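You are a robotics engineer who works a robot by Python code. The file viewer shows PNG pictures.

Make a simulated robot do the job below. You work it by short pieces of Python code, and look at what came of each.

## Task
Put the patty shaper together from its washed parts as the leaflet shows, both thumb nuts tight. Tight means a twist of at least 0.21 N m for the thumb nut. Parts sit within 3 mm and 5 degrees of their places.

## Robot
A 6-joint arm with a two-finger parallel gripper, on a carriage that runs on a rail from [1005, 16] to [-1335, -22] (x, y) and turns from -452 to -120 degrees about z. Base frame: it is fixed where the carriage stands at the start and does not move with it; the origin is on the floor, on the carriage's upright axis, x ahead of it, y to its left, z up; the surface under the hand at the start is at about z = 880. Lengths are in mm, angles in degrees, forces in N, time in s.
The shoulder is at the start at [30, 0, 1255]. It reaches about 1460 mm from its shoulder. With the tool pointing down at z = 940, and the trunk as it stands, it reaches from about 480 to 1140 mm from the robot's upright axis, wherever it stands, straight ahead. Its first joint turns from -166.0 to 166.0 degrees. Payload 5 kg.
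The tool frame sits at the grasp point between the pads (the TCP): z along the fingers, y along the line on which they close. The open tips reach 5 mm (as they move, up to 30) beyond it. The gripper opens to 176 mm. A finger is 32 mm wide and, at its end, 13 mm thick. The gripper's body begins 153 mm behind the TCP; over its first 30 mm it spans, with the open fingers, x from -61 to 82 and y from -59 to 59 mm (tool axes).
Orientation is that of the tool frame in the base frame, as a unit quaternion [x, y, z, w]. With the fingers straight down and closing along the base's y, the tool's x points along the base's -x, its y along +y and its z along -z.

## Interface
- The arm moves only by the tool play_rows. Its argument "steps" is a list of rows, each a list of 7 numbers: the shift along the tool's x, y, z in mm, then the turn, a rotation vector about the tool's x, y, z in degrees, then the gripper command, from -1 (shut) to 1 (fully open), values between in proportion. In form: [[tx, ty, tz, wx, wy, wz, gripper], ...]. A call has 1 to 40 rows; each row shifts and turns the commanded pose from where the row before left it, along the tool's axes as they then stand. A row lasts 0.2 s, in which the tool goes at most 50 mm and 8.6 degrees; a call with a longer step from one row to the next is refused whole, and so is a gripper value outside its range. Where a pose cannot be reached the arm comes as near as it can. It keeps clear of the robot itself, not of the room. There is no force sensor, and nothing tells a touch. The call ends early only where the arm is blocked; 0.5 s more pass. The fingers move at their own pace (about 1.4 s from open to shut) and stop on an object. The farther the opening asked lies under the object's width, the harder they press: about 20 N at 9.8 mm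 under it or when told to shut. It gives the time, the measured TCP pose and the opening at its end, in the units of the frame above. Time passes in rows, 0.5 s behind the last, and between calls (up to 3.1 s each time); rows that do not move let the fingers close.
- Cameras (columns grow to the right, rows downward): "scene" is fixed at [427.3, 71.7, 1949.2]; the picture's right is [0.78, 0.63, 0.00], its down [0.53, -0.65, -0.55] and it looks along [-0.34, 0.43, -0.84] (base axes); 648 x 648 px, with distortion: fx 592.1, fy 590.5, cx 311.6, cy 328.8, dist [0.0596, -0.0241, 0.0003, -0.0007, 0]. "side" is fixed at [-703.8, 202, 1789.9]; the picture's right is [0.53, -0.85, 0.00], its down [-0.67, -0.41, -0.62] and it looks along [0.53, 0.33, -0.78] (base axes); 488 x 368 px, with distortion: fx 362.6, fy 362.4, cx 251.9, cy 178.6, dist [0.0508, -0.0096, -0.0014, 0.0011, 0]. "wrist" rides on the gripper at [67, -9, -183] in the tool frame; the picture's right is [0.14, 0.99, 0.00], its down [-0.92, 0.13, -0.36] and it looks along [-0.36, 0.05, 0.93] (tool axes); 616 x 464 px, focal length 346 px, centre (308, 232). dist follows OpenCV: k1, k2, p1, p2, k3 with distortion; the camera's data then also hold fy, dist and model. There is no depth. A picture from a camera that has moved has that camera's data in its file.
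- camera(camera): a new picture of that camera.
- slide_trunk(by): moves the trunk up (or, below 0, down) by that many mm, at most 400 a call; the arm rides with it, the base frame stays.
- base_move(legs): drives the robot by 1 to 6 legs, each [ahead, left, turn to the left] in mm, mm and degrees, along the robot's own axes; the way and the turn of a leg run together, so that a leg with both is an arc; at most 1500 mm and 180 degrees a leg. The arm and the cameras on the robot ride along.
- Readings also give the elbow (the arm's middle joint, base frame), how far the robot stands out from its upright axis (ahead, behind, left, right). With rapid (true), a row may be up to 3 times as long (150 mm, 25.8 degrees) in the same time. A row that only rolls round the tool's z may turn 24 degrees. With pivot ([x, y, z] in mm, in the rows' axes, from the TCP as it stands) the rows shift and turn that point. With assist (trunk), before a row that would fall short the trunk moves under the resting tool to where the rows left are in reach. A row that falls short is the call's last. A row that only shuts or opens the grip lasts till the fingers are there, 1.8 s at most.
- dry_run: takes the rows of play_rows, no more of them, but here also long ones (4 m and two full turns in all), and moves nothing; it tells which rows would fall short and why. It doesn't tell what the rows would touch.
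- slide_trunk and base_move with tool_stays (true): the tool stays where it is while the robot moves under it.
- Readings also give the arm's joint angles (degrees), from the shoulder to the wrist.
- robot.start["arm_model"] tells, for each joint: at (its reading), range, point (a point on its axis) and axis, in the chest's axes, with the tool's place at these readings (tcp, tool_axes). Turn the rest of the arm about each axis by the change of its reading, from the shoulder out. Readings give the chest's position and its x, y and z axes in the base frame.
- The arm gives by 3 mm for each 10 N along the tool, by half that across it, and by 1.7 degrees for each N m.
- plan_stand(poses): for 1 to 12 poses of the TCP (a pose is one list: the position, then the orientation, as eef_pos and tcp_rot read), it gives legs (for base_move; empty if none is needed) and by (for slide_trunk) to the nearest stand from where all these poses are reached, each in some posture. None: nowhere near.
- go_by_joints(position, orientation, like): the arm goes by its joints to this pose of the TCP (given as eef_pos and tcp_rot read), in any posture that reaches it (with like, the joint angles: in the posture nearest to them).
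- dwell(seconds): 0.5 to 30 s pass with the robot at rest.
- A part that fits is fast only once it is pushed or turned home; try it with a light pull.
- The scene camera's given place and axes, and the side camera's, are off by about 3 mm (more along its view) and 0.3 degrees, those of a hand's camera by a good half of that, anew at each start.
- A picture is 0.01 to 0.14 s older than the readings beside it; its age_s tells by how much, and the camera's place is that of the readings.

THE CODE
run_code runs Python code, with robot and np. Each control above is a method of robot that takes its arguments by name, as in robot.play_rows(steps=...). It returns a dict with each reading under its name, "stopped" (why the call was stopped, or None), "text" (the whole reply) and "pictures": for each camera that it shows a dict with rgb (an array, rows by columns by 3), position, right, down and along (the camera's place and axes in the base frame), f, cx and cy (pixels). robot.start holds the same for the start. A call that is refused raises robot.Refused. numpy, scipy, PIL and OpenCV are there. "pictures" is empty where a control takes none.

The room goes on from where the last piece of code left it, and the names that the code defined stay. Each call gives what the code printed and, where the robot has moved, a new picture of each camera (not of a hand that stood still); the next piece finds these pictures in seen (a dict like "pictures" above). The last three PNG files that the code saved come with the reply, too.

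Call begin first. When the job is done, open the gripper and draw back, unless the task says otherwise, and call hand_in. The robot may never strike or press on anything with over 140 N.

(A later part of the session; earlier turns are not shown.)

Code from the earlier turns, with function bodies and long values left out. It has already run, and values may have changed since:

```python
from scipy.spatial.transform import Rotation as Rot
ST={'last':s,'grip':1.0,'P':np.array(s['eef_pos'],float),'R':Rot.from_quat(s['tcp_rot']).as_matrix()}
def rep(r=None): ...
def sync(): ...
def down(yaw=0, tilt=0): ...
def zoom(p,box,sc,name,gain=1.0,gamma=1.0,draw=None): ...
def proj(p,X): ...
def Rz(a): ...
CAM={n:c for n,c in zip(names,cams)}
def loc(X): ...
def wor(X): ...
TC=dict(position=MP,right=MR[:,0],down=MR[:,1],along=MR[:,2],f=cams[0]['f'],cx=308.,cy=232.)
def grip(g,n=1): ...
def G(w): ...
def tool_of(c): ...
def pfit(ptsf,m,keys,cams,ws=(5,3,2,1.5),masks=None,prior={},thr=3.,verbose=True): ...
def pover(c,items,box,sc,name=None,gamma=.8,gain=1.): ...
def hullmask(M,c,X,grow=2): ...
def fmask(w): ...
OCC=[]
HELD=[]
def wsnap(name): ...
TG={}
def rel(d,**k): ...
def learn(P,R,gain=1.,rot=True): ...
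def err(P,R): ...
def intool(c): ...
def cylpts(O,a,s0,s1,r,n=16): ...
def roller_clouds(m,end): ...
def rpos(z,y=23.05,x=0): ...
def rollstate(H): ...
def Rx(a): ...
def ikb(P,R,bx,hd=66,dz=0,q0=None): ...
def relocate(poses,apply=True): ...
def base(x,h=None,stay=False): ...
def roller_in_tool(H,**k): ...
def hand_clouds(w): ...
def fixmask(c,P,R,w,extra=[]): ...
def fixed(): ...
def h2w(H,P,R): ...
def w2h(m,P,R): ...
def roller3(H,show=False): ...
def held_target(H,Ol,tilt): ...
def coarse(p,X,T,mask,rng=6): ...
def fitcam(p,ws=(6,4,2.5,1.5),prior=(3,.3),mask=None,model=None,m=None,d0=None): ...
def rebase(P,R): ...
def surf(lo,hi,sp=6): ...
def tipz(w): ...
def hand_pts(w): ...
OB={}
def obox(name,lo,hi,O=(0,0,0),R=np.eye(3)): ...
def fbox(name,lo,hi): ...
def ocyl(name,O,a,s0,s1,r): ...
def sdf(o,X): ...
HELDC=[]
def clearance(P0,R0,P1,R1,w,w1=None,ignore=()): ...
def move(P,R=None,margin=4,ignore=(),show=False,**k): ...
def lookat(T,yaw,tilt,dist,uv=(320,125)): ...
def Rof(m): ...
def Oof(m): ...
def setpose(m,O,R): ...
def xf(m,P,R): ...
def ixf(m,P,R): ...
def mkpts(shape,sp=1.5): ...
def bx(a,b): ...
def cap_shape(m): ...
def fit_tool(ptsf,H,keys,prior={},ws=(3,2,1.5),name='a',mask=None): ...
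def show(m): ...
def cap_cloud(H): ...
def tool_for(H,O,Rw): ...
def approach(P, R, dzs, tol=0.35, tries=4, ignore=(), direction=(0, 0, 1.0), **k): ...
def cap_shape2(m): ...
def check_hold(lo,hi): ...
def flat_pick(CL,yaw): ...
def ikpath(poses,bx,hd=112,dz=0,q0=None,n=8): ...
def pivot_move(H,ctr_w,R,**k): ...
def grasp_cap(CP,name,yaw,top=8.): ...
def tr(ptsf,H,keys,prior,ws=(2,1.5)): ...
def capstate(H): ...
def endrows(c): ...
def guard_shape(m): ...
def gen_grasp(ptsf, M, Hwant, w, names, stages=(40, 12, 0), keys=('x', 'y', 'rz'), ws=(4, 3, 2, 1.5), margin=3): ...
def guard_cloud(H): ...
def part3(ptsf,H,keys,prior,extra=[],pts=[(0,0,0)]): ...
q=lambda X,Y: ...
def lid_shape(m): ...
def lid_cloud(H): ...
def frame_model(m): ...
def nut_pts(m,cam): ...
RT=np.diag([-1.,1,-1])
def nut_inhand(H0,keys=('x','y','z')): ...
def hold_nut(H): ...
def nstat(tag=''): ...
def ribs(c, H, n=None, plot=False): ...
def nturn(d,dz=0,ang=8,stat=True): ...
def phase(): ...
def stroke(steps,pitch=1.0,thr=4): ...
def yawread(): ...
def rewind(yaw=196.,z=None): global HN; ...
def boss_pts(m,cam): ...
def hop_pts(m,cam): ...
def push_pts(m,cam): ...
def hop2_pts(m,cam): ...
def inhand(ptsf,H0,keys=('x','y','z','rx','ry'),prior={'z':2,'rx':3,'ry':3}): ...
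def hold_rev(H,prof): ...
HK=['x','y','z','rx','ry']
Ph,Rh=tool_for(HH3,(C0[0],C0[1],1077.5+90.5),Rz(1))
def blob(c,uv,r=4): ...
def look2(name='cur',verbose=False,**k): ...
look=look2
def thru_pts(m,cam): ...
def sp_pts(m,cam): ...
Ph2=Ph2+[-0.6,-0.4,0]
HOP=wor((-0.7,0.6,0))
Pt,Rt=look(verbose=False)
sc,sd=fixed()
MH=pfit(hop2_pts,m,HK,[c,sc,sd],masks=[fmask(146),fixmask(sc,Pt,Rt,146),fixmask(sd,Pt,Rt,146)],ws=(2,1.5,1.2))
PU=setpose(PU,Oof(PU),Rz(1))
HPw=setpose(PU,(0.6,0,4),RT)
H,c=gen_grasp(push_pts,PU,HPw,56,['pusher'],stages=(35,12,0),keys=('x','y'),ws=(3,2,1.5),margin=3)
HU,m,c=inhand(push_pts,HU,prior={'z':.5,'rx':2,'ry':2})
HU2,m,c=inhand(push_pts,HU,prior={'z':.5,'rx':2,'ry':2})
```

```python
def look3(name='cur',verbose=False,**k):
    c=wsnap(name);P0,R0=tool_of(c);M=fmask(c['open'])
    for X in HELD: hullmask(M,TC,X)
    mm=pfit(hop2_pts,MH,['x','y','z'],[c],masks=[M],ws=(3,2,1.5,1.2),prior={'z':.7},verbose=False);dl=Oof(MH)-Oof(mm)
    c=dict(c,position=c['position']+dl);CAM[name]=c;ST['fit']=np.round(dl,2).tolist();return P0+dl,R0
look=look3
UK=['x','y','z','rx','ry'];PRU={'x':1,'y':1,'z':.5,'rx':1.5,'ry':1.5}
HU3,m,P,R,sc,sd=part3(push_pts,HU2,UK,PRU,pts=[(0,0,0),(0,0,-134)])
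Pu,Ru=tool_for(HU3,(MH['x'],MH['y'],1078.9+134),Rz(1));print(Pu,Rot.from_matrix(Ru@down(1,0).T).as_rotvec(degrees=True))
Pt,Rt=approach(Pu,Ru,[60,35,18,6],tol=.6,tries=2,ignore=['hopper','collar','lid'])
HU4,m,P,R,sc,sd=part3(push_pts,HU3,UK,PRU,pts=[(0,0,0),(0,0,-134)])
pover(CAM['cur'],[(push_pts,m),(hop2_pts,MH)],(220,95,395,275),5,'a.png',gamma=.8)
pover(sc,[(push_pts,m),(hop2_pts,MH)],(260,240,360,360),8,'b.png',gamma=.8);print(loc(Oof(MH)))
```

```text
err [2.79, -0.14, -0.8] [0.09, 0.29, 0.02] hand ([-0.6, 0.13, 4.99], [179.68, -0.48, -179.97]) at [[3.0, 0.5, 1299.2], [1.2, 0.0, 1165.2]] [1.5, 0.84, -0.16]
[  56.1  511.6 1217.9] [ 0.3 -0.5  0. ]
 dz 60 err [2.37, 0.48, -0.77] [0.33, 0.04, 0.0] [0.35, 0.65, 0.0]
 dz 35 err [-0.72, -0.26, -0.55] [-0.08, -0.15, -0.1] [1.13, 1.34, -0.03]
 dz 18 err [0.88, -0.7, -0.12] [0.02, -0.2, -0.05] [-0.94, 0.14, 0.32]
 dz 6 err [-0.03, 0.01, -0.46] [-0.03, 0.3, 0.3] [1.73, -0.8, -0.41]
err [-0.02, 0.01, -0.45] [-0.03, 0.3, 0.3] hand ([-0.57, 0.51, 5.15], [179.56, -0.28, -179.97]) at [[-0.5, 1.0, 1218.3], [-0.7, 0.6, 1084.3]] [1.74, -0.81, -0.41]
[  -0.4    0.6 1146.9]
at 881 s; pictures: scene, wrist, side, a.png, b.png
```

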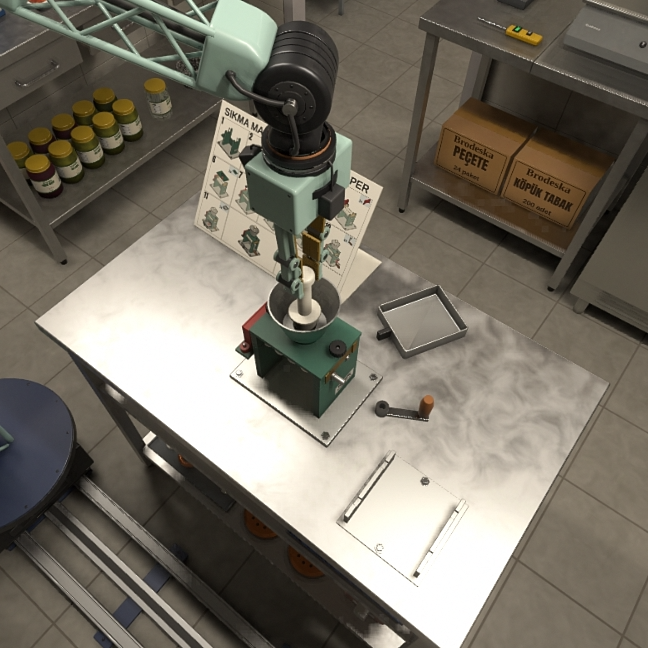

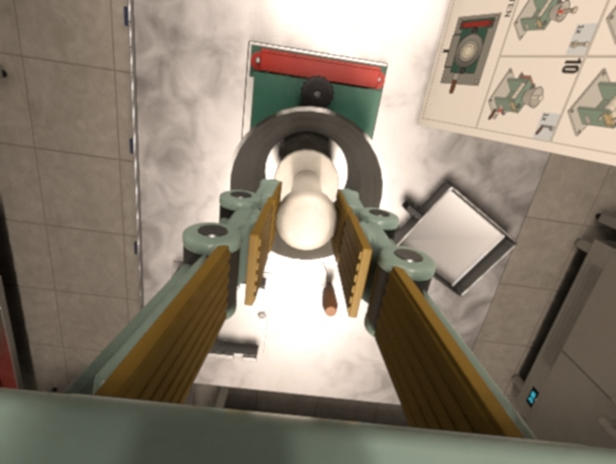

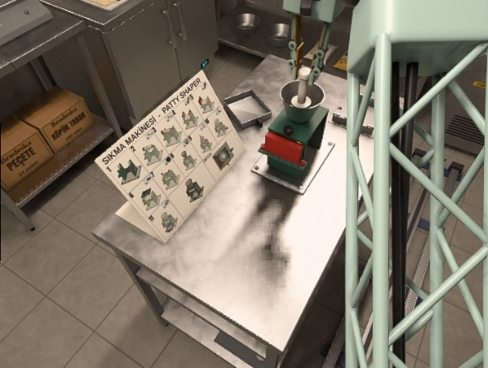

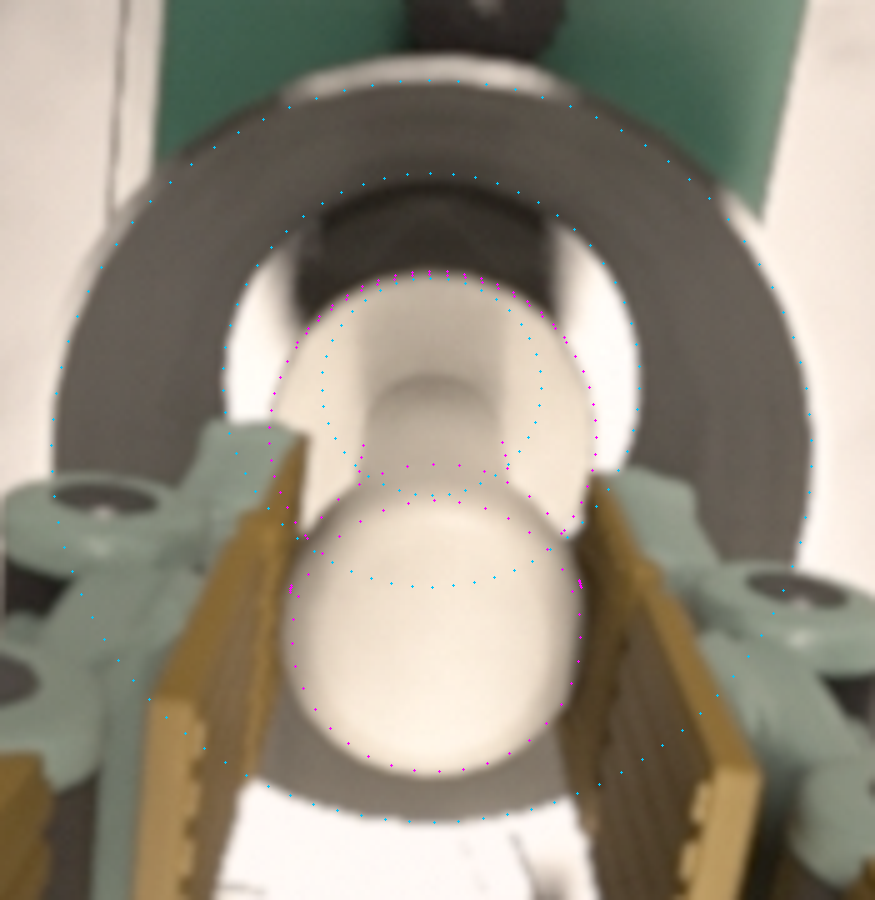

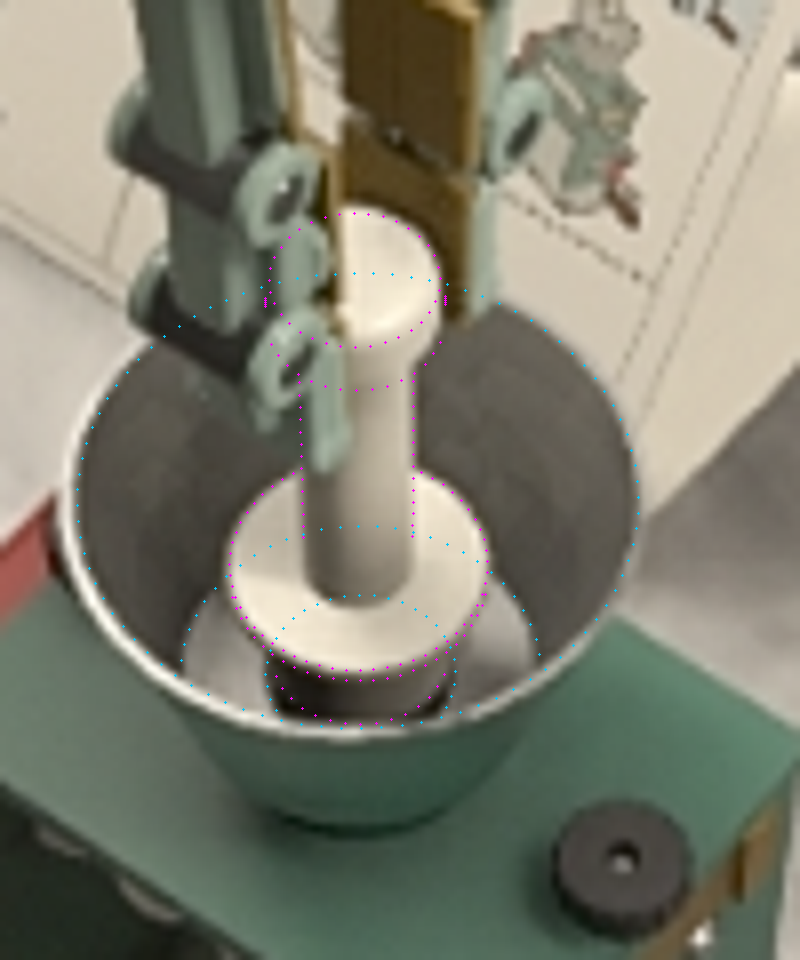

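```python
for dz in [0,-5,-12,-22,-29,-32,-34,-36]:
    move(Pu+[0,0,dz],Ru,step=4,hold=1,ignore=['hopper','collar','lid','post','cap'],margin=1)
    HU5,m,P,R,sc,sd=part3(push_pts,HU4,UK,dict(PRU,z=1.5),pts=[(0,0,0),(0,0,-134)])
    if Oof(HU5)[2]<2.5 or err(P,R)[0][2]>2.0: print('resting?',dz);break
pover(sc,[(push_pts,m),(hop2_pts,MH)],(260,240,360,360),8,'b.png',gamma=.8);print(rep())
```

```text
err [-0.54, -0.35, 0.23] [-0.02, 0.23, 0.25] hand ([-0.07, -0.01, 3.28], [179.85, 0.23, -179.98]) at [[-1.5, 0.1, 1214.8], [-0.4, 0.5, 1080.8]] [1.58, -1.15, -0.5]
err [-0.26, -0.09, 0.01] [-0.06, 0.25, 0.39] hand ([0.01, 0.02, 3.37], [179.81, 0.32, -179.98]) at [[-1.3, 0.4, 1209.5], [0.0, 0.6, 1075.5]] [0.95, -0.12, 0.6]
err [-0.21, -0.06, -0.53] [-0.05, 0.11, 0.3] hand ([-0.27, 0.32, 4.17], [179.53, 0.36, -179.98]) at [[-0.9, 0.7, 1201.2], [0.8, 0.3, 1067.2]] [0.44, -0.92, -1.41]
err [-0.48, -0.49, -0.8] [-0.11, 0.28, 0.32] hand ([0.05, 0.08, 3.11], [179.69, 0.5, -179.98]) at [[-1.6, 0.1, 1192.0], [0.0, -0.2, 1058.0]] [1.82, 1.31, -0.76]
err [-0.11, 0.63, -0.53] [-0.18, 0.45, 0.36] hand ([-0.04, 0.52, 3.9], [179.46, -0.72, -179.97]) at [[-1.1, 1.6, 1184.5], [-2.7, 0.7, 1050.5]] [0.94, 0.11, -0.28]
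err [-0.71, 0.13, 2.62] [0.12, -0.0, 0.31] hand ([-0.11, 0.46, 4.17], [179.47, -0.78, -179.97]) at [[-1.6, 1.1, 1184.3], [-2.3, 0.8, 1050.3]] [1.88, 0.13, -0.73]
resting? -32
t 885.6 pos [  52.3  512.7 1191. ] cmd [  53.7  513.4 1188.3] drot [-0.15, -0.17, 0.2] open 35.7 q [81.4, 45.9, 0.0, 68.3, 0.2, 65.2, 30.0] stop None
None
at 886 s; pictures: scene, wrist, side, b.png
```

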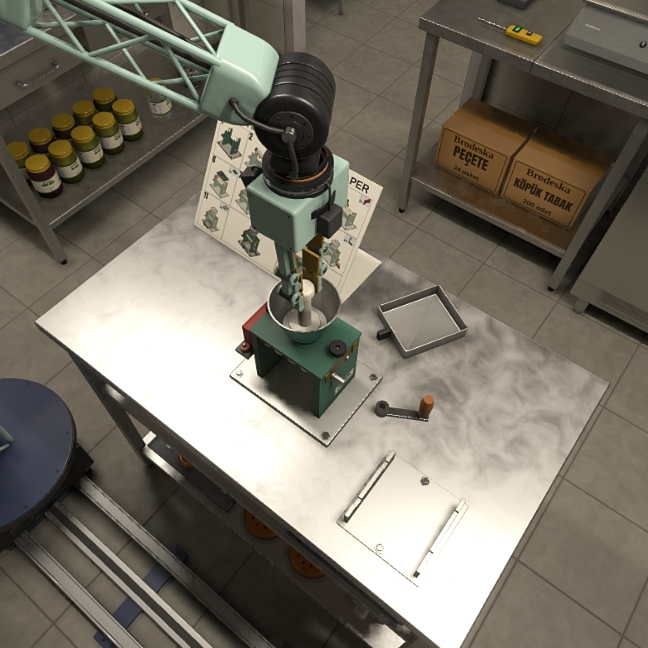

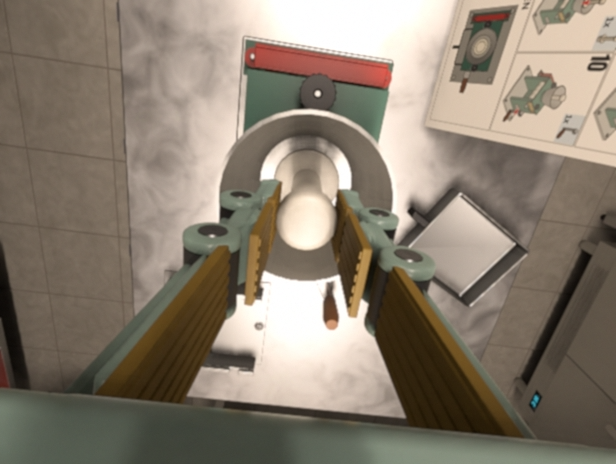

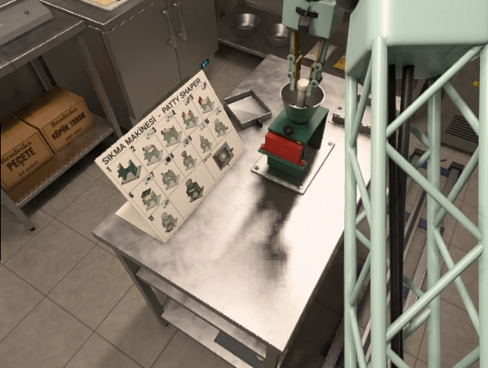

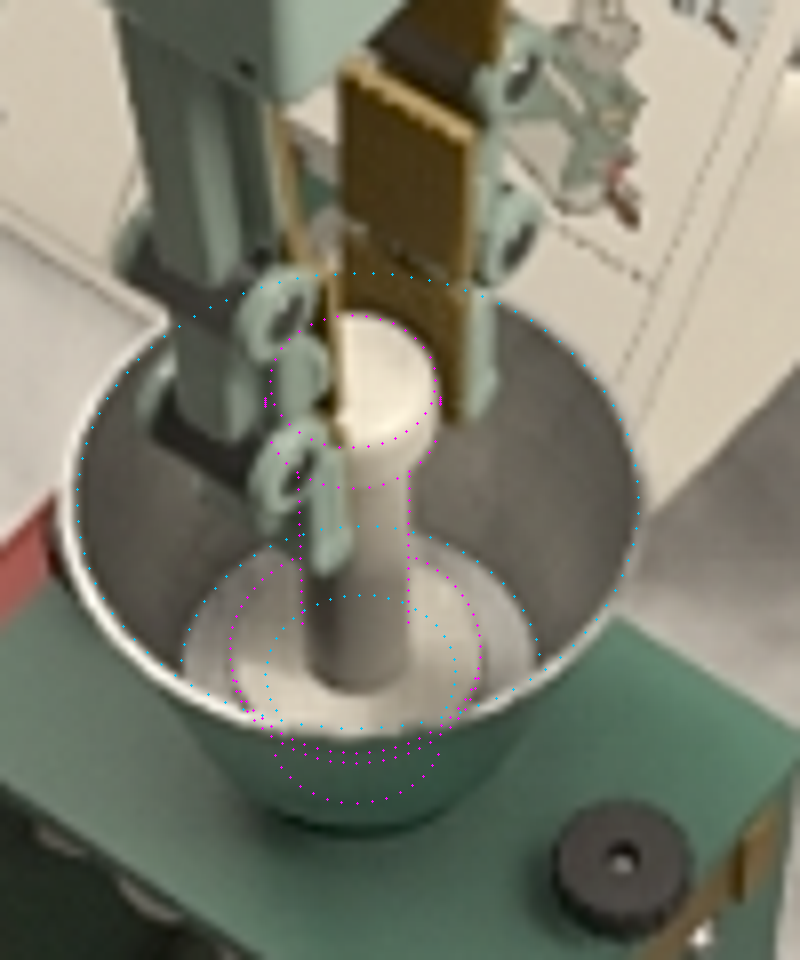

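```python
move(Pu+[0,0,-29.5],Ru,step=4,hold=1,ignore=['hopper','collar','lid','post','cap'],margin=1)
grip(G(56),2);HELD.clear();HELDC.clear()
move(Pu+[0,0,20],Ru,step=12,hold=2,ignore=['hopper'])
ocyl('pusher',(MH['x'],MH['y'],0),(0,0,1),1080,1185,19)
HELD.append((np.array([Oof(m)+[r*np.cos(t),r*np.sin(t),z] for t in np.arange(24)*np.pi/12 for z,r in [(0,19),(-100,29)]])-TG['P'])@TG['R'])
Pt,Rt=look();HELD.clear();c=CAM['cur'];sc,sd=fixed()
MU=pfit(push_pts,m,UK,[c,sc,sd],masks=[fmask(56),fixmask(sc,Pt,Rt,56),fixmask(sd,Pt,Rt,56)],ws=(3,2,1.5,1.2));print(loc(Oof(MU)),show(MU))
pover(sc,[(push_pts,MU),(hop2_pts,MH)],(260,240,360,360),8,'b.png',gamma=.8)
pover(c,[(push_pts,MU),(hop2_pts,MH)],(220,95,395,275),5,'a.png',gamma=.8)
zoom(CAM['h1'],(165,20,245,105),11,'c.png',gamma=.6)
```

```text
{'x': 55.42, 'y': 511.85, 'z': 1184.21, 'rx': -0.11, 'ry': 0.38} n 309 med 0.22
[  -1.7    0.7 1184.2] ([55.42, 511.85, 1184.21], [-0.12, 0.18, 1.31])
at 889 s; pictures: scene, wrist, side, b.png, a.png, c.png
```

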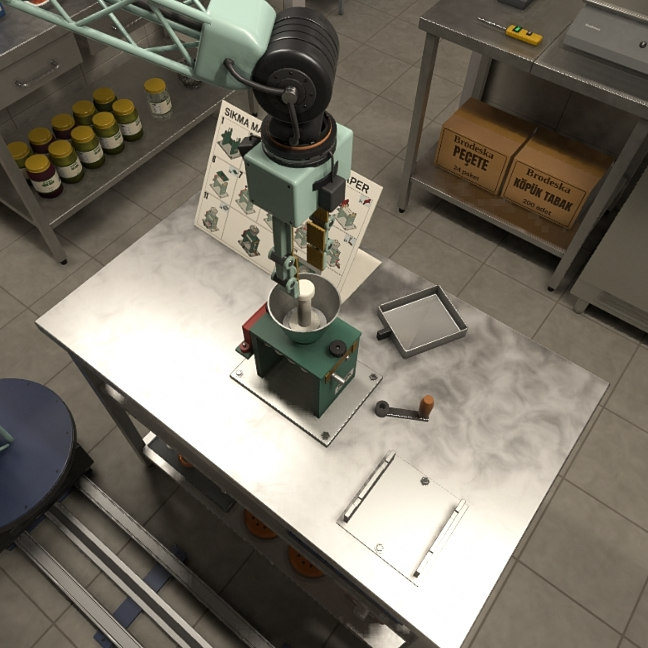

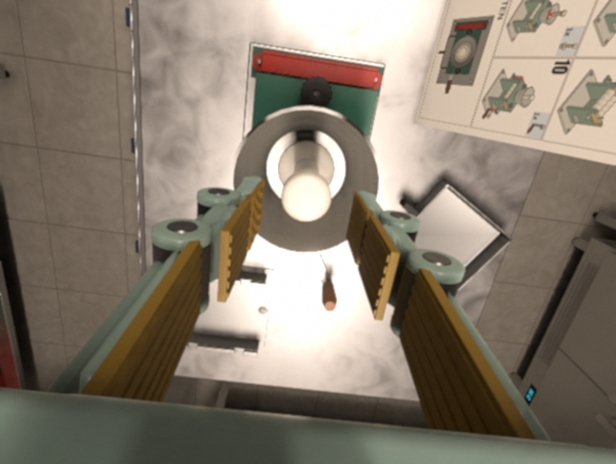

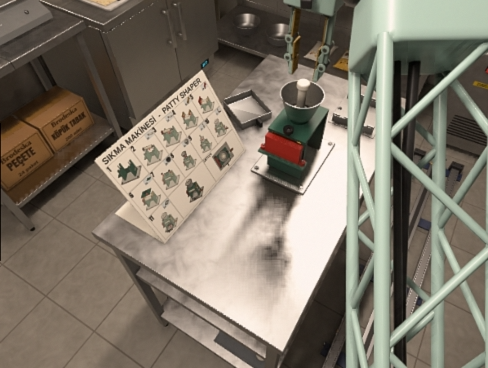

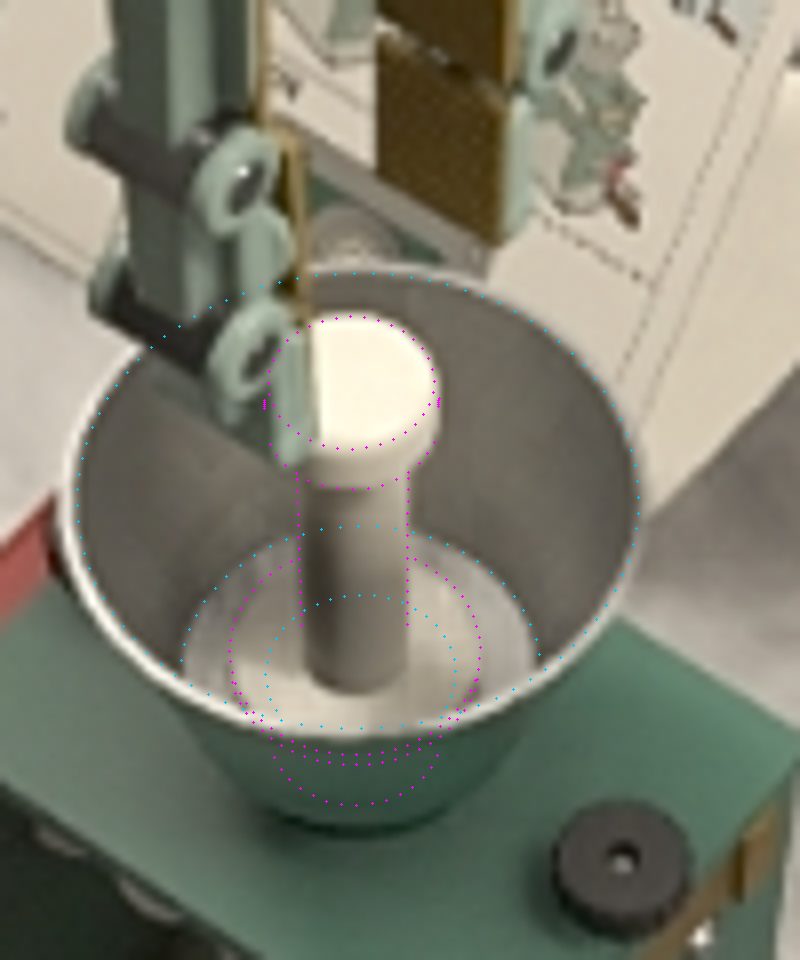

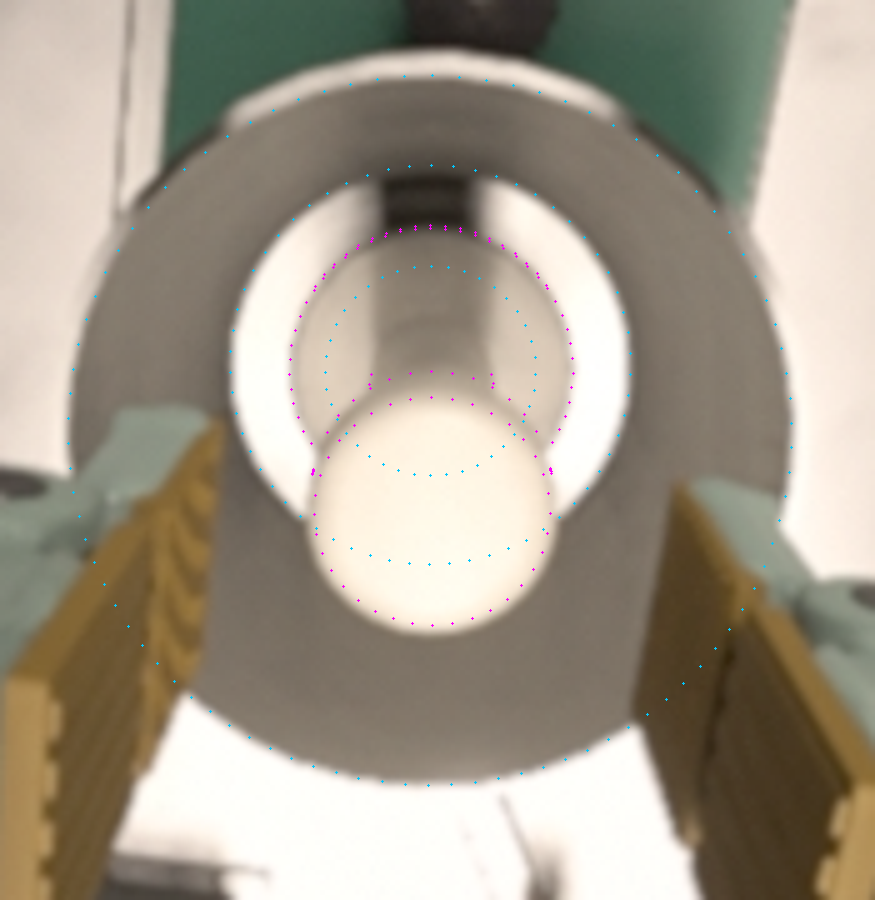

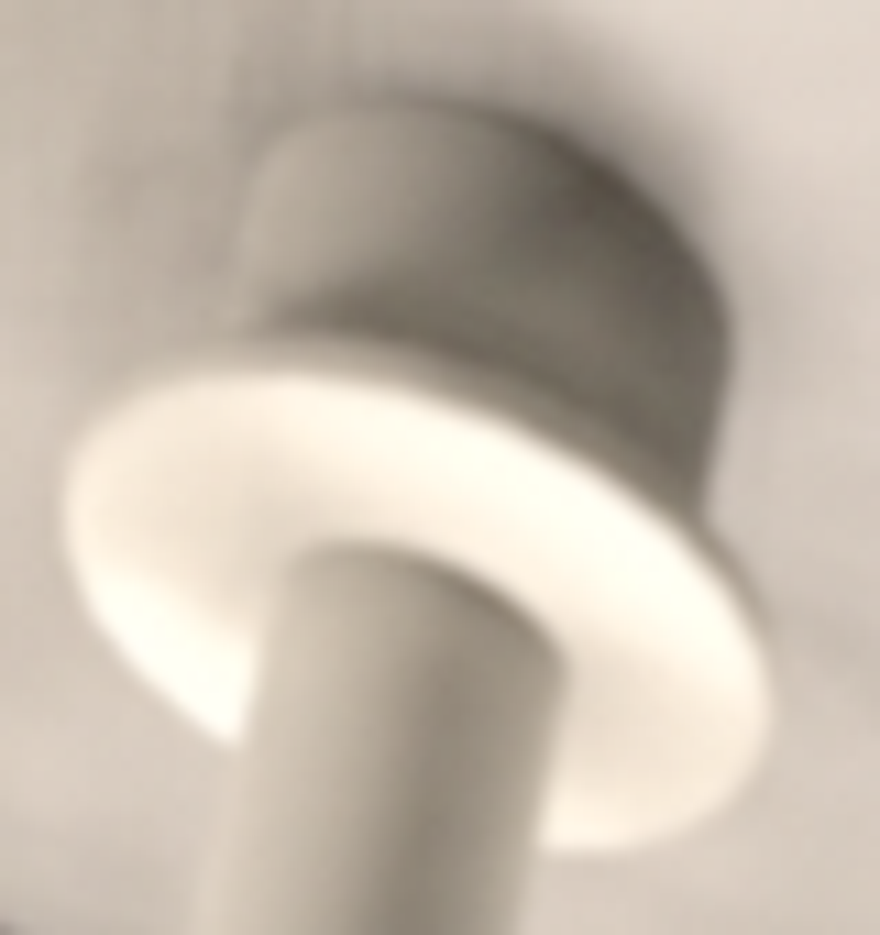

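```python
grip(-1)
Pk=np.array([MU['x'],MU['y'],1184.2+28]);Rk=down(1,0)
for dz in [6,2,0,-3,-6]:
    move(Pk+[0,0,dz],Rk,step=4,hold=2,ignore=['pusher','hopper'],margin=1)
    Pt,Rt=look2();print(dz,'tip z %.1f'%(Pt[2]-28),'read',ST['last']['eef_pos'],ST['fit'])
move(Pk+[0,0,40],Rk,step=12,hold=1,ignore=['pusher','hopper'],margin=1);grip(G(90))
c=wsnap('a');Pt,Rt=tool_of(c);sc,sd=fixed()
MU2=pfit(push_pts,MU,UK,[sc,sd],masks=[fixmask(sc,Pt,Rt,90),fixmask(sd,Pt,Rt,90)],ws=(3,2,1.5,1.2),prior={'rx':.5,'ry':.5});print(loc(Oof(MU2)),show(MU2))
pover(sc,[(push_pts,MU)],(260,240,360,360),8,'b.png',gamma=.8)
```

```text
6 tip z 1190.4 read [53.0, 510.2, 1218.5] ([0.43, -0.22, 0.37], 112, np.float64(0.1), 'stud', [-73.0, -0.87, 1070.7])
2 tip z 1187.3 read [53.5, 510.8, 1216.2] ([-0.75, 0.01, 0.4], 108, np.float64(0.07), 'stud', [-72.43, -0.9, 1070.7])
0 tip z 1185.1 read [53.3, 511.2, 1212.8] ([-0.49, 1.03, 0.76], 94, np.float64(0.19), 'stud', [-72.8, -0.66, 1070.7])
-3 tip z 1185.2 read [53.6, 511.4, 1212.8] ([-0.25, 1.02, 0.77], 74, np.float64(0.21), 'stud', [-72.55, -0.8, 1070.7])
-6 tip z 1185.1 read [53.3, 511.3, 1212.7] ([-0.32, 0.96, 0.84], 77, np.float64(0.19), 'stud', [-72.7, -0.65, 1070.7])
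{'x': 55.13, 'y': 512.08, 'z': 1184.12, 'rx': 0.43, 'ry': 0.53} n 231 med 0.22
[  -2.     1.  1184.1] ([55.13, 512.08, 1184.12], [0.42, 0.33, 1.31])
at 897 s; pictures: scene, wrist, side, b.png
```

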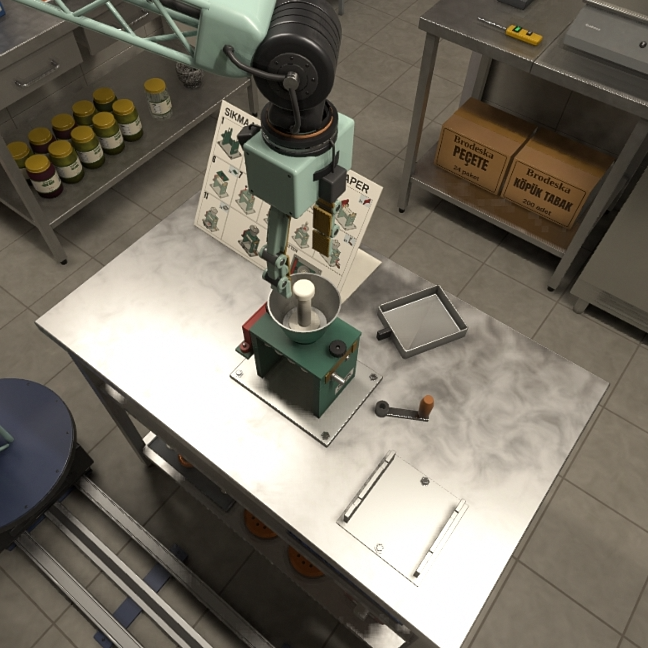

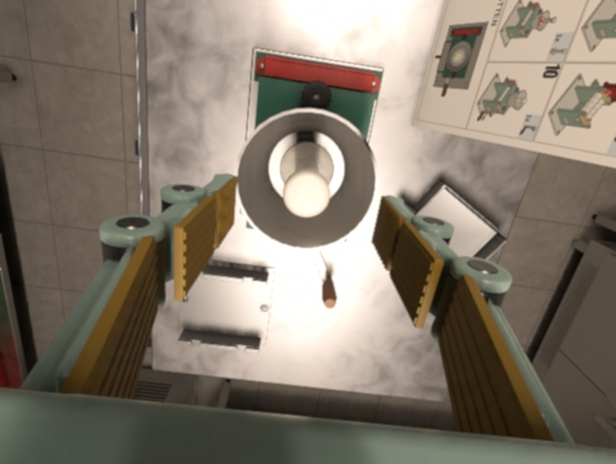

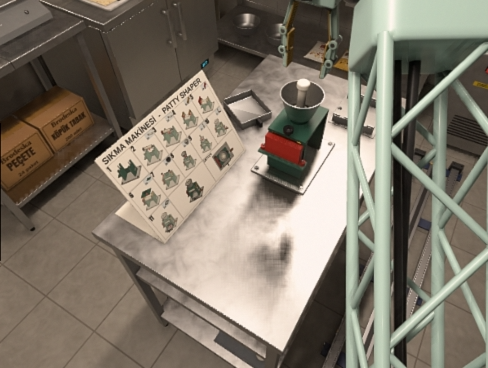

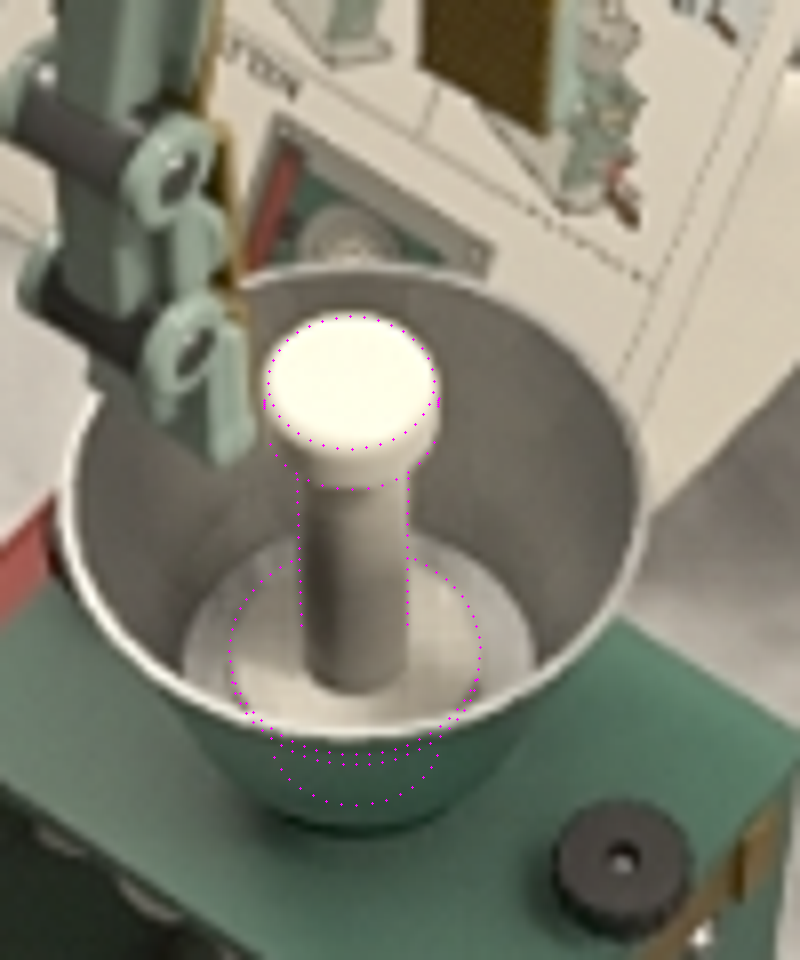

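```python
look=look3
def cloud(m,prof): return np.array([Oof(m)+[r*np.cos(t),r*np.sin(t),z] for t in np.arange(24)*np.pi/12 for z,r in prof])
def look3(name='cur',verbose=False,**k):
    c=wsnap(name);P0,R0=tool_of(c);M=fmask(c['open'])
    for X in HELD: hullmask(M,TC,X)
    if not HELD: hullmask(M,c,cloud(MU,[(0,19),(-100,29)]))
    mm=pfit(hop2_pts,MH,['x','y','z'],[c],masks=[M],ws=(3,2,1.5,1.2),prior={'z':.7},verbose=False);dl=Oof(MH)-Oof(mm)
    c=dict(c,position=c['position']+dl);CAM[name]=c;ST['fit']=np.round(dl,2).tolist();return P0+dl,R0
look=look3
Pg=np.array([MU['x']+.5,MU['y'],1184.2+5]);grip(G(56))
Pt,Rt=approach(Pg,Rk,[30,15,0],tol=.7,tries=2,ignore=['pusher','hopper'])
grip(G(42));grip(-1);check_hold(30,38)
HU=ixf(MU,Pt,Rt);hold_rev(HU,[(0,18),(-13,18),(-50,12),(-97,28),(-101,28),(-102,20),(-135,20)]);HELDC.clear()
move(Pg+[0,0,6],Rk,step=3,hold=1,ignore=['pusher','hopper'])
HU5,m,P,R,sc,sd=part3(push_pts,HU,UK,PRU,pts=[(0,0,0),(0,0,-100)])
Pu,Ru=tool_for(HU5,(*wor((-0.1,0.3,0))[:2],1184.2),Rz(1.3));print(Pu,Rot.from_matrix(Ru@down(1,0).T).as_rotvec(degrees=True))
Pt,Rt=approach(Pu,Ru,[6,3],tol=.5,tries=3,ignore=['pusher','hopper'])
for dz in [0,-3]:
    move(Pu+[0,0,dz],Ru,step=3,hold=1,ignore=['hopper','pusher'],margin=1)
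    HU6,m,P,R,sc,sd=part3(push_pts,HU5,UK,dict(PRU,z=1.5),pts=[(0,0,0),(0,0,-100)])
```

```text
dz 30 err [-0.6, -0.61, -0.64] [0.0, 0.3, 0.37] [1.99, -0.03, 0.23]
 dz 15 err [1.47, 0.03, 0.41] [-0.08, 0.17, -0.14] [0.88, -0.55, -0.26]
 dz 0 err [-0.98, -0.45, -0.16] [0.18, -0.08, -0.14] [1.62, -0.16, -0.45]
 dz 0 err [0.73, 0.81, 0.42] [0.2, -0.11, -0.17] [1.51, 0.36, -0.93]
 dz 0 err [-0.2, -0.08, -0.06] [-0.08, 0.28, 0.35] [1.93, -0.02, 0.1]
err [-0.83, 0.35, -0.23] [-0.12, 0.26, 0.38] hand ([0.08, -0.24, 4.69], [-179.78, 0.46, -179.96]) at [[-2.1, 0.9, 1190.3], [-1.8, 1.0, 1090.3]] [1.25, 0.89, 0.22]
[  57.1  511.7 1188.9] [-0.2  0.5  0.3]
 dz 6 err [-1.16, -0.08, -0.33] [-0.11, 0.2, 0.02] [1.58, 0.93, -0.79]
 dz 3 err [0.22, 0.01, -0.18] [0.1, -0.11, 0.01] [2.09, 0.85, -0.74]
err [0.46, 0.1, 0.43] [0.08, -0.25, 0.05] hand ([-0.15, 0.02, 4.4], [179.98, -0.12, -179.96]) at [[0.6, 0.7, 1184.9], [0.0, 0.4, 1084.9]] [0.67, -0.24, -1.98]
err [0.37, 0.05, 3.56] [0.1, -0.29, 0.05] hand ([-0.14, -0.11, 4.86], [-179.88, -0.4, -179.96]) at [[0.5, 0.5, 1184.6], [-0.5, 0.5, 1084.6]] [0.67, -0.24, -1.8]
at 907 s; pictures: scene, wrist, side
```

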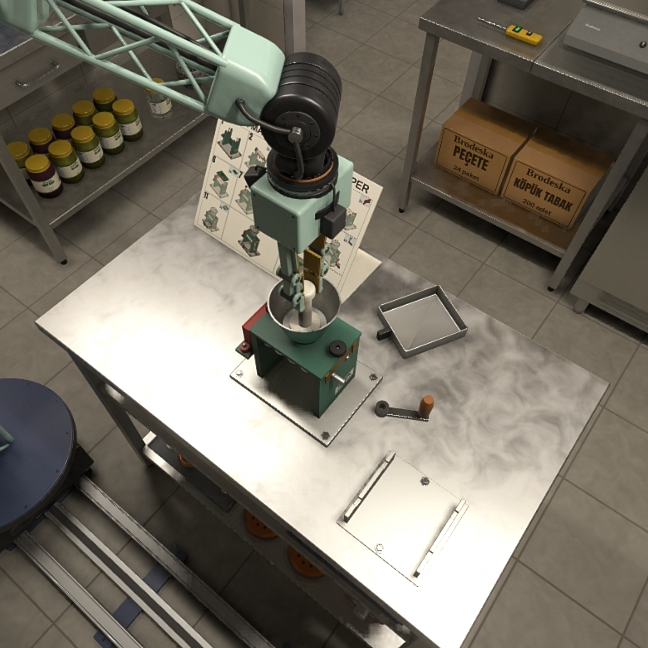

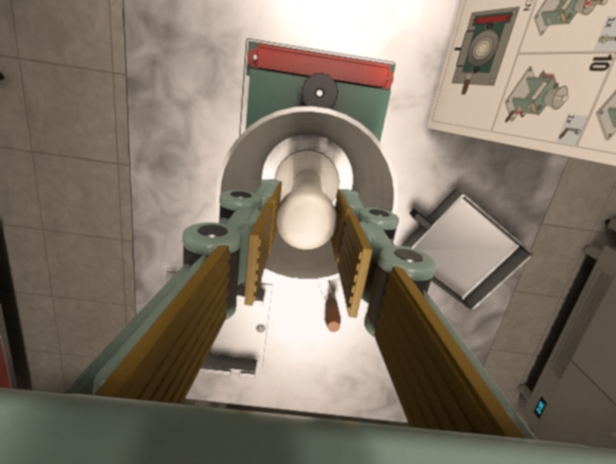

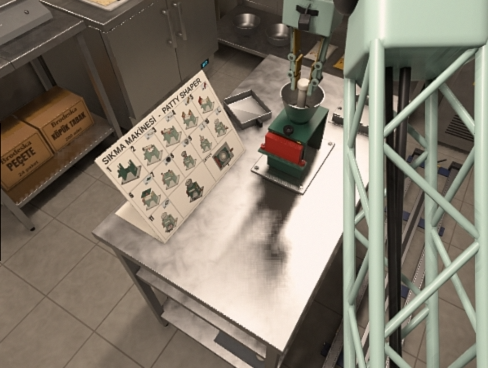

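```python
move(Pu+[0,0,-0.5],Ru,step=3,hold=1,ignore=['hopper','pusher'],margin=1)
grip(G(60),2);HELD.clear();HELDC.clear()
move(Pu+[0,0,45],Ru,step=12,hold=1,ignore=['hopper','pusher'],margin=1)
grip(G(120))
MU=setpose(MU,wor((0,0.4,1184.3)),Rz(1));ocyl('pusher',wor((0,0.4,0)),(0,0,1),1080,1186,19)
OCC.append(cloud(MU,[(0,19),(-40,19)]))
move(Pu+[-78,0,36],down(1,0),step=15,hold=2)
Pt,Rt=look();c=CAM['cur'];sc,sd=fixed()
MU=pfit(push_pts,MU,UK,[c,sc,sd],masks=[fmask(120),fixmask(sc,Pt,Rt,120),fixmask(sd,Pt,Rt,120)],ws=(2,1.5,1.2));print(loc(Oof(MU)),show(MU))
uv=proj(c,np.array([wor((0,0,1085))]))[0].astype(int)
zoom(c,(uv[0]-60,uv[1]-55,uv[0]+60,uv[1]+45),9,'a.png',gamma=1.2)
pover(c,[(push_pts,MU),(hop2_pts,MH)],(uv[0]-60,uv[1]-55,uv[0]+60,uv[1]+45),9,'b.png',gamma=1.2)
```

```text
{'x': 57.5, 'y': 511.74, 'z': 1184.6, 'rx': -0.14, 'ry': 0.58} n 359 med 0.22
[   0.4    0.6 1184.6] ([57.5, 511.74, 1184.6], [-0.14, 0.58, 1.0])
at 913 s; pictures: scene, wrist, side, a.png, b.png
```

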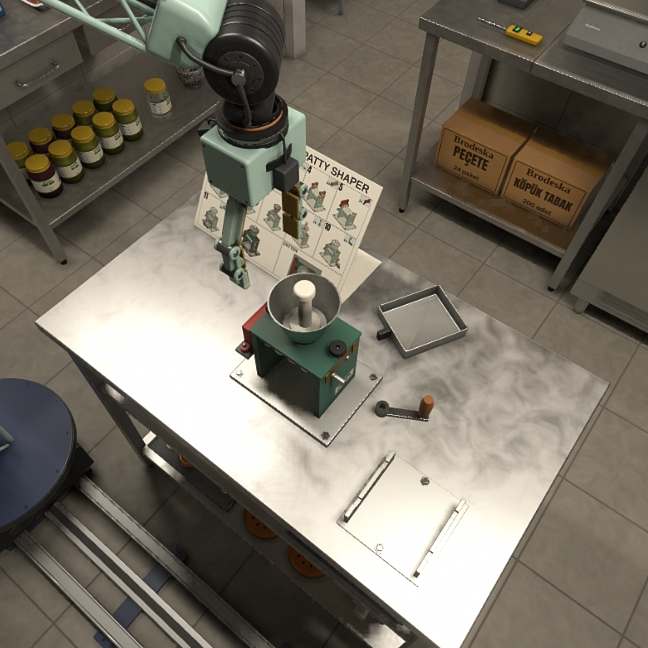

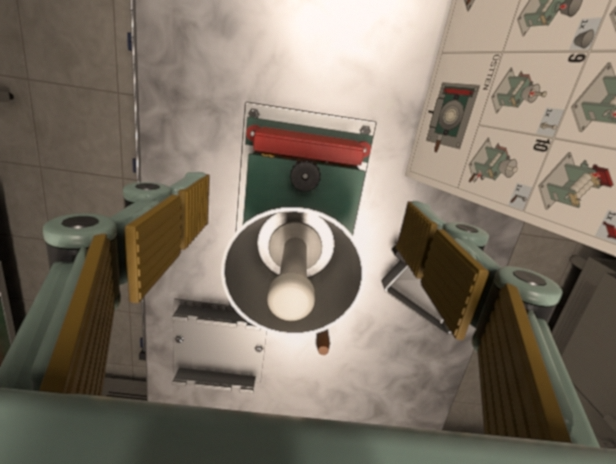

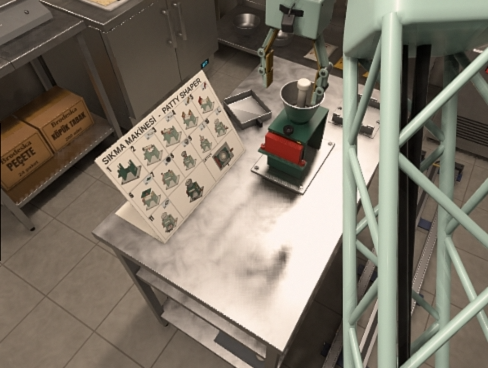

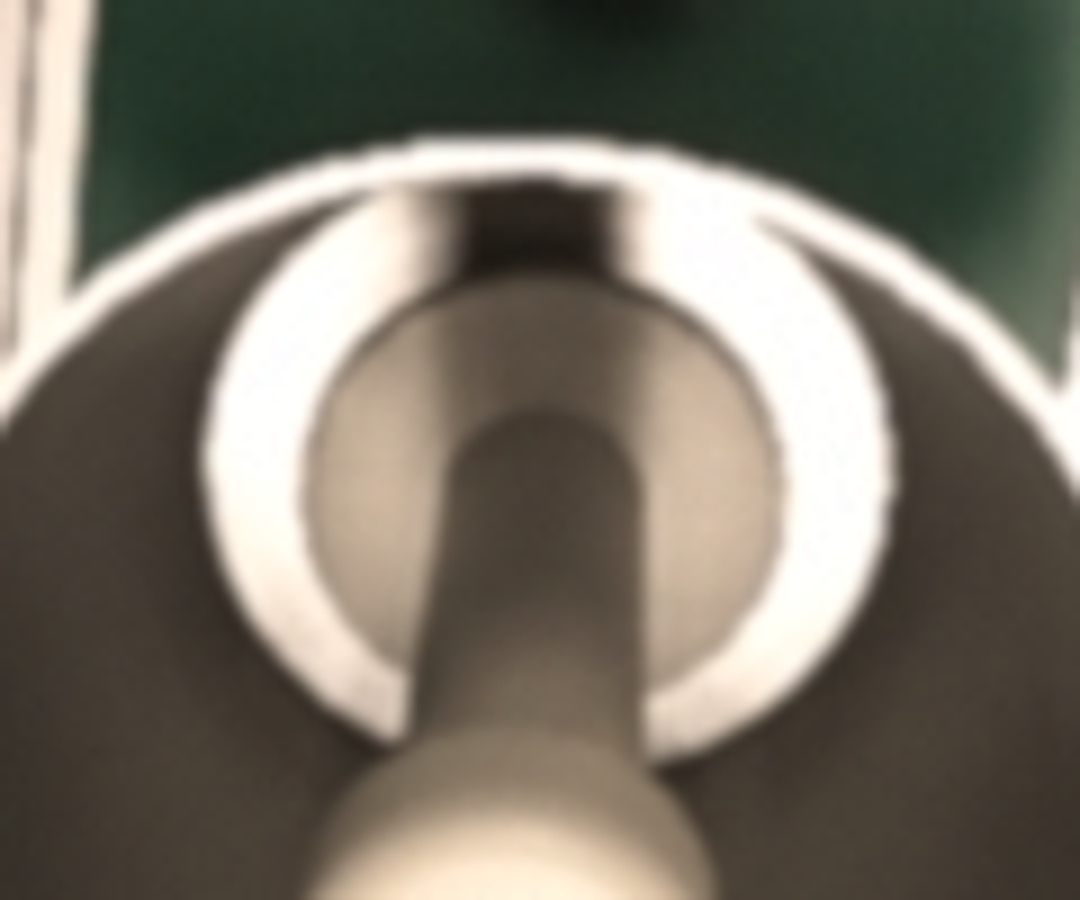

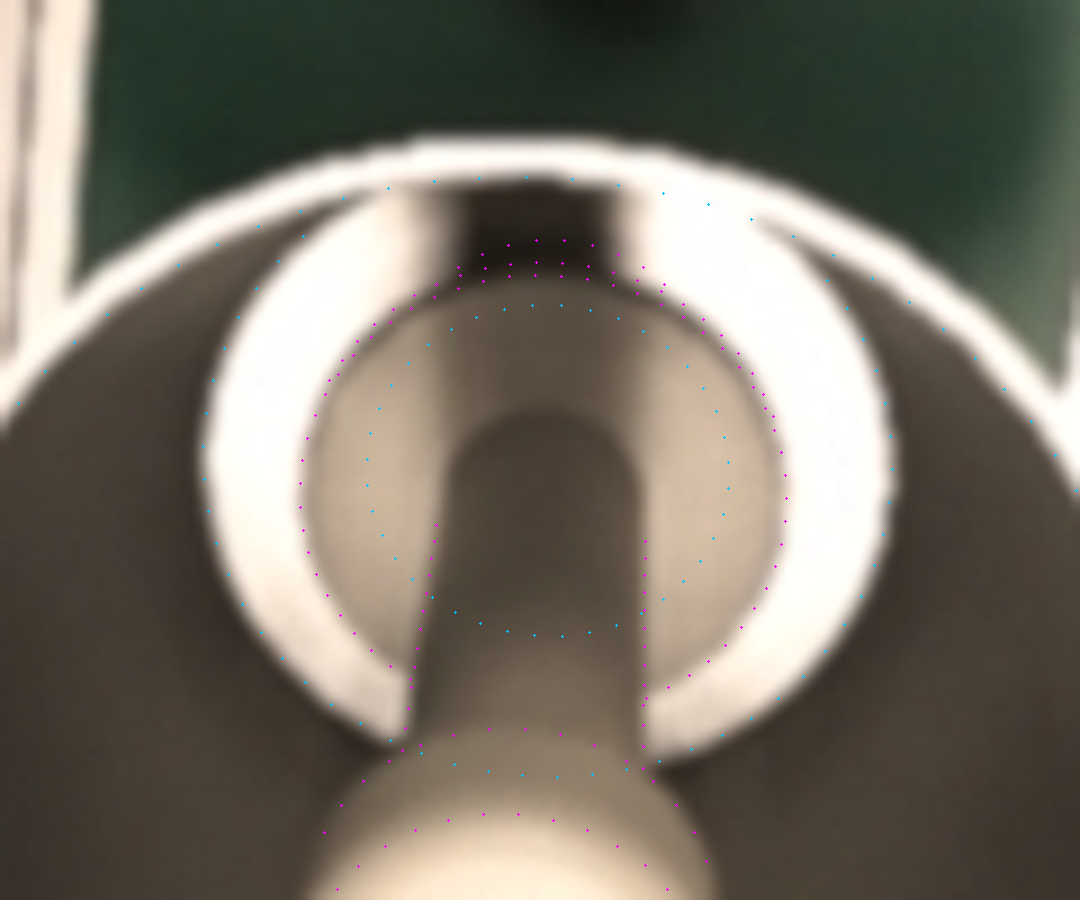

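```python
print(robot.start['arm_model'])
print(ST['last']['stands out'],ST['last']['trunk travel left (down, up)'],ST['last']['elbow'])
Sx=wor((105,-23,1014))
for b in (-450,-300,-150,0,150,300):
  for nm,y0,t0,y1,t1 in [('camup0',28,0,1,-90),('camdn0',208,0,181,90),('camup45',28,45,1,-45),('camdn45',208,-45,181,45)]:
    Rp=down(y0,t0);Pp=np.array([222,547,885])-Rp[:,2]*28;Rf=down(y1,t1);Pf=Sx-Rf[:,2]*10
    o,mx=ikpath([(Pp+[0,0,200],down(y0,0)),(Pp,Rp),(Pp+[60,0,160],Rp),(Pf+[60,0,30],Rf),(Pf,Rf)],b,q0=[70,40,0,100,0,40,(50-y0)])
    print(b,nm,o[1].round(0),o[-1].round(0),mx.round(0),ikb(Pf,Rf,b,112,0,o[-1])[1])
```

```text
{'at': [-121.86, 39.34, 0.0, 76.94, 0.0, 63.7, 121.86], 'range': [[-164.0, 164.0], [-84.0, 118.0], [0.0, 0.0], [2.0, 147.0], [-164.0, 164.0], [-115.0, 115.0], [-172.0, 172.0]], 'point': [[30.0, 0.0, -178.0], [30.0, 0.0, 0.0], [-35.2, 104.9, 150.7], [-205.7, 379.3, 473.9], [-287.5, 510.9, 447.6], [-438.9, 754.5, 306.0], [-438.9, 754.5, 236.0]], 'axis': [[0.0, 0.0, -1.0], [-0.8494, -0.5278, 0.0], [0.0, 0.0, 0.0], [-0.8494, -0.5278, 0.0], [-0.4733, 0.7616, -0.4427], [-0.8493, -0.5278, 0.0], [-0.0001, 0.0003, -1.0]], 'slides': [False, False, False, False, False, False, False], 'tcp': [-438.9, 754.6, -27.0], 'tool_axes': [[-1.0, 0.0001, 0.0001], [0.0001, 1.0, 0.0003], [-0.0001, 0.0003, -1.0]]}
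[432.0, 864.0, 812.0, 1886.0] [-222.0, 128.0] [-388.9, 264.3, 1729.6]
-450 camup0 [74. 54.  0. 90.  0. 36. 10.] [ 86.  89.   0.  31.  43. 141.  36.] [ 88.  98.   0.  90.  59. 150.  55.] 0.0
-450 camdn0 [  74.   54.    0.   90.    0.   36. -170.] [  86.  108.    0.  -12.   79.  154. -103.] [ 88. 108.   0.  90.  79. 154. 174.] 0.0
-450 camup45 [  70.   53.    0.  124. -166.   43.  179.] [  83.   62.    0.   67. -161.  -92.  201.] [ 85.  66.   0. 124. 188. 101. 203.] 0.0
-450 camdn45 [  70.   53.    0.  124. -166.   43.   -1.] [  83.   62.    0.   67. -161.  -92.   21.] [ 85.  66.   0. 124. 188. 101. 170.] 0.0
-300 camup0 [ 68.  48.   0. 108.   0.  24.  16.] [ 82.  75.   0.  70.  34. 120.  19.] [ 84.  77.   0. 108.  35. 127.  23.] 0.0
-300 camdn0 [  67.   48.    0.  108.    0.   24. -164.] [  82.   75.    0.   70.   34.  120. -161.] [ 84.  77.   0. 108.  35. 127. 171.] 0.0
-300 camup45 [  59.   53.    0.  137. -159.   54.  185.] [79. 53.  0. 91. 23. 77. 19.] [ 81.  54.   0. 137. 159.  84. 185.] 0.0
-300 camdn45 [  59.   53.    0.  137. -159.   54.    5.] [  79.   53.    0.   91.   23.   77. -161.] [ 81.  54.   0. 137. 159.  84. 164.] 0.0
-150 camup0 [ 58.  44.   0. 121.   0.  15.  26.] [ 77.  69.   0.  92.  36. 105.  11.] [ 79.  69.   0. 121.  36. 112.  26.] 0.0
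-150 camdn0 [  58.   44.    0.  121.    0.   15. -154.] [  77.   69.    0.   92.   36.  105. -169.] [ 79.  69.   0. 121.  36. 112. 170.] 0.0
-150 camup45 [  43.   54.    0.  146. -149.   62.  195.] [  72.   47.    0.  109. -151.  -65.  196.] [ 75.  54.   0. 146. 190.  72. 223.] 0.0
-150 camdn45 [  43.   54.    0.  146. -149.   62.   15.] [  72.   47.    0.  109. -151.  -65.   16.] [ 75.  54.   0. 146. 190.  72. 154.] 0.0
0 camup0 [ 46.  42.   0. 131.   0.   7.  38.] [ 70.  66.   0. 109.  41.  94.   3.] [ 73.  66.   0. 131.  41.  99.  38.] 0.0
0 camdn0 [  46.   42.    0.  131.    0.    7. -142.] [  70.   66.    0.  109.   41.   94. -177.] [ 73.  66.   0. 131.  41.  99. 177.] 0.0
0 camup45 [  23.   56.    0.  150. -135.   61.  206.] [ 64.  42.   0. 124.  39.  55.  12.] [ 68.  56.   0. 152. 137.  61. 206.] 0.0
0 camdn45 [  23.   56.    0.  150. -135.   61.   26.] [  64.   42.    0.  124.   39.   55. -168.] [ 68.  56.   0. 152. 136.  61. 168.] 0.0
150 camup0 [ 31.  41.   0. 137.   0.   2.  53.] [ 60.  65.   0. 122.  51.  85.  -6.] [ 64.  65.   0. 137.  51.  89.  53.] 0.0
150 camdn0 [  31.   41.    0.  137.    0.    2. -127.] [  60.   65.    0.  122.   51.   85. -186.] [ 64.  65.   0. 137.  51.  89. 186.] 0.0
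150 camup45 [   2.   55.    0.  147. -117.   52.  208.] [  52.   40.    0.  135. -124.  -47.  185.] [ 57.  55.   0. 151. 165.  52. 226.] 0.0
150 camdn45 [   2.   55.    0.  147. -117.   52.   28.] [  52.   40.    0.  135. -124.  -47.    5.] [ 57.  55.   0. 151. 165.  52. 125.] 0.0
300 camup0 [ 15.  41.   0. 137.   0.   2.  69.] [ 47.  66.   0. 132.  65.  82. -16.] [ 53.  66.   0. 137.  65.  83.  69.] 0.0
300 camdn0 [  15.   41.    0.  137.    0.    2. -111.] [  47.   66.    0.  132.   65.   82. -196.] [ 53.  66.   0. 137.  65.  83. 196.] 0.0
300 camup45 [-15.  53.   0. 139. -94.  44. 197.] [ 36.  39.   0. 143.  77.  45.  -3.] [ 43.  53.   0. 145.  94.  46. 197.] 0.0
300 camdn45 [-15.  53.   0. 139. -94.  44.  17.] [  36.   39.    0.  143.   77.   45. -183.] [ 43.  53.   0. 145.  94.  46. 183.] 0.0
at 913 s; pictures: none, as the robot has not moved
```

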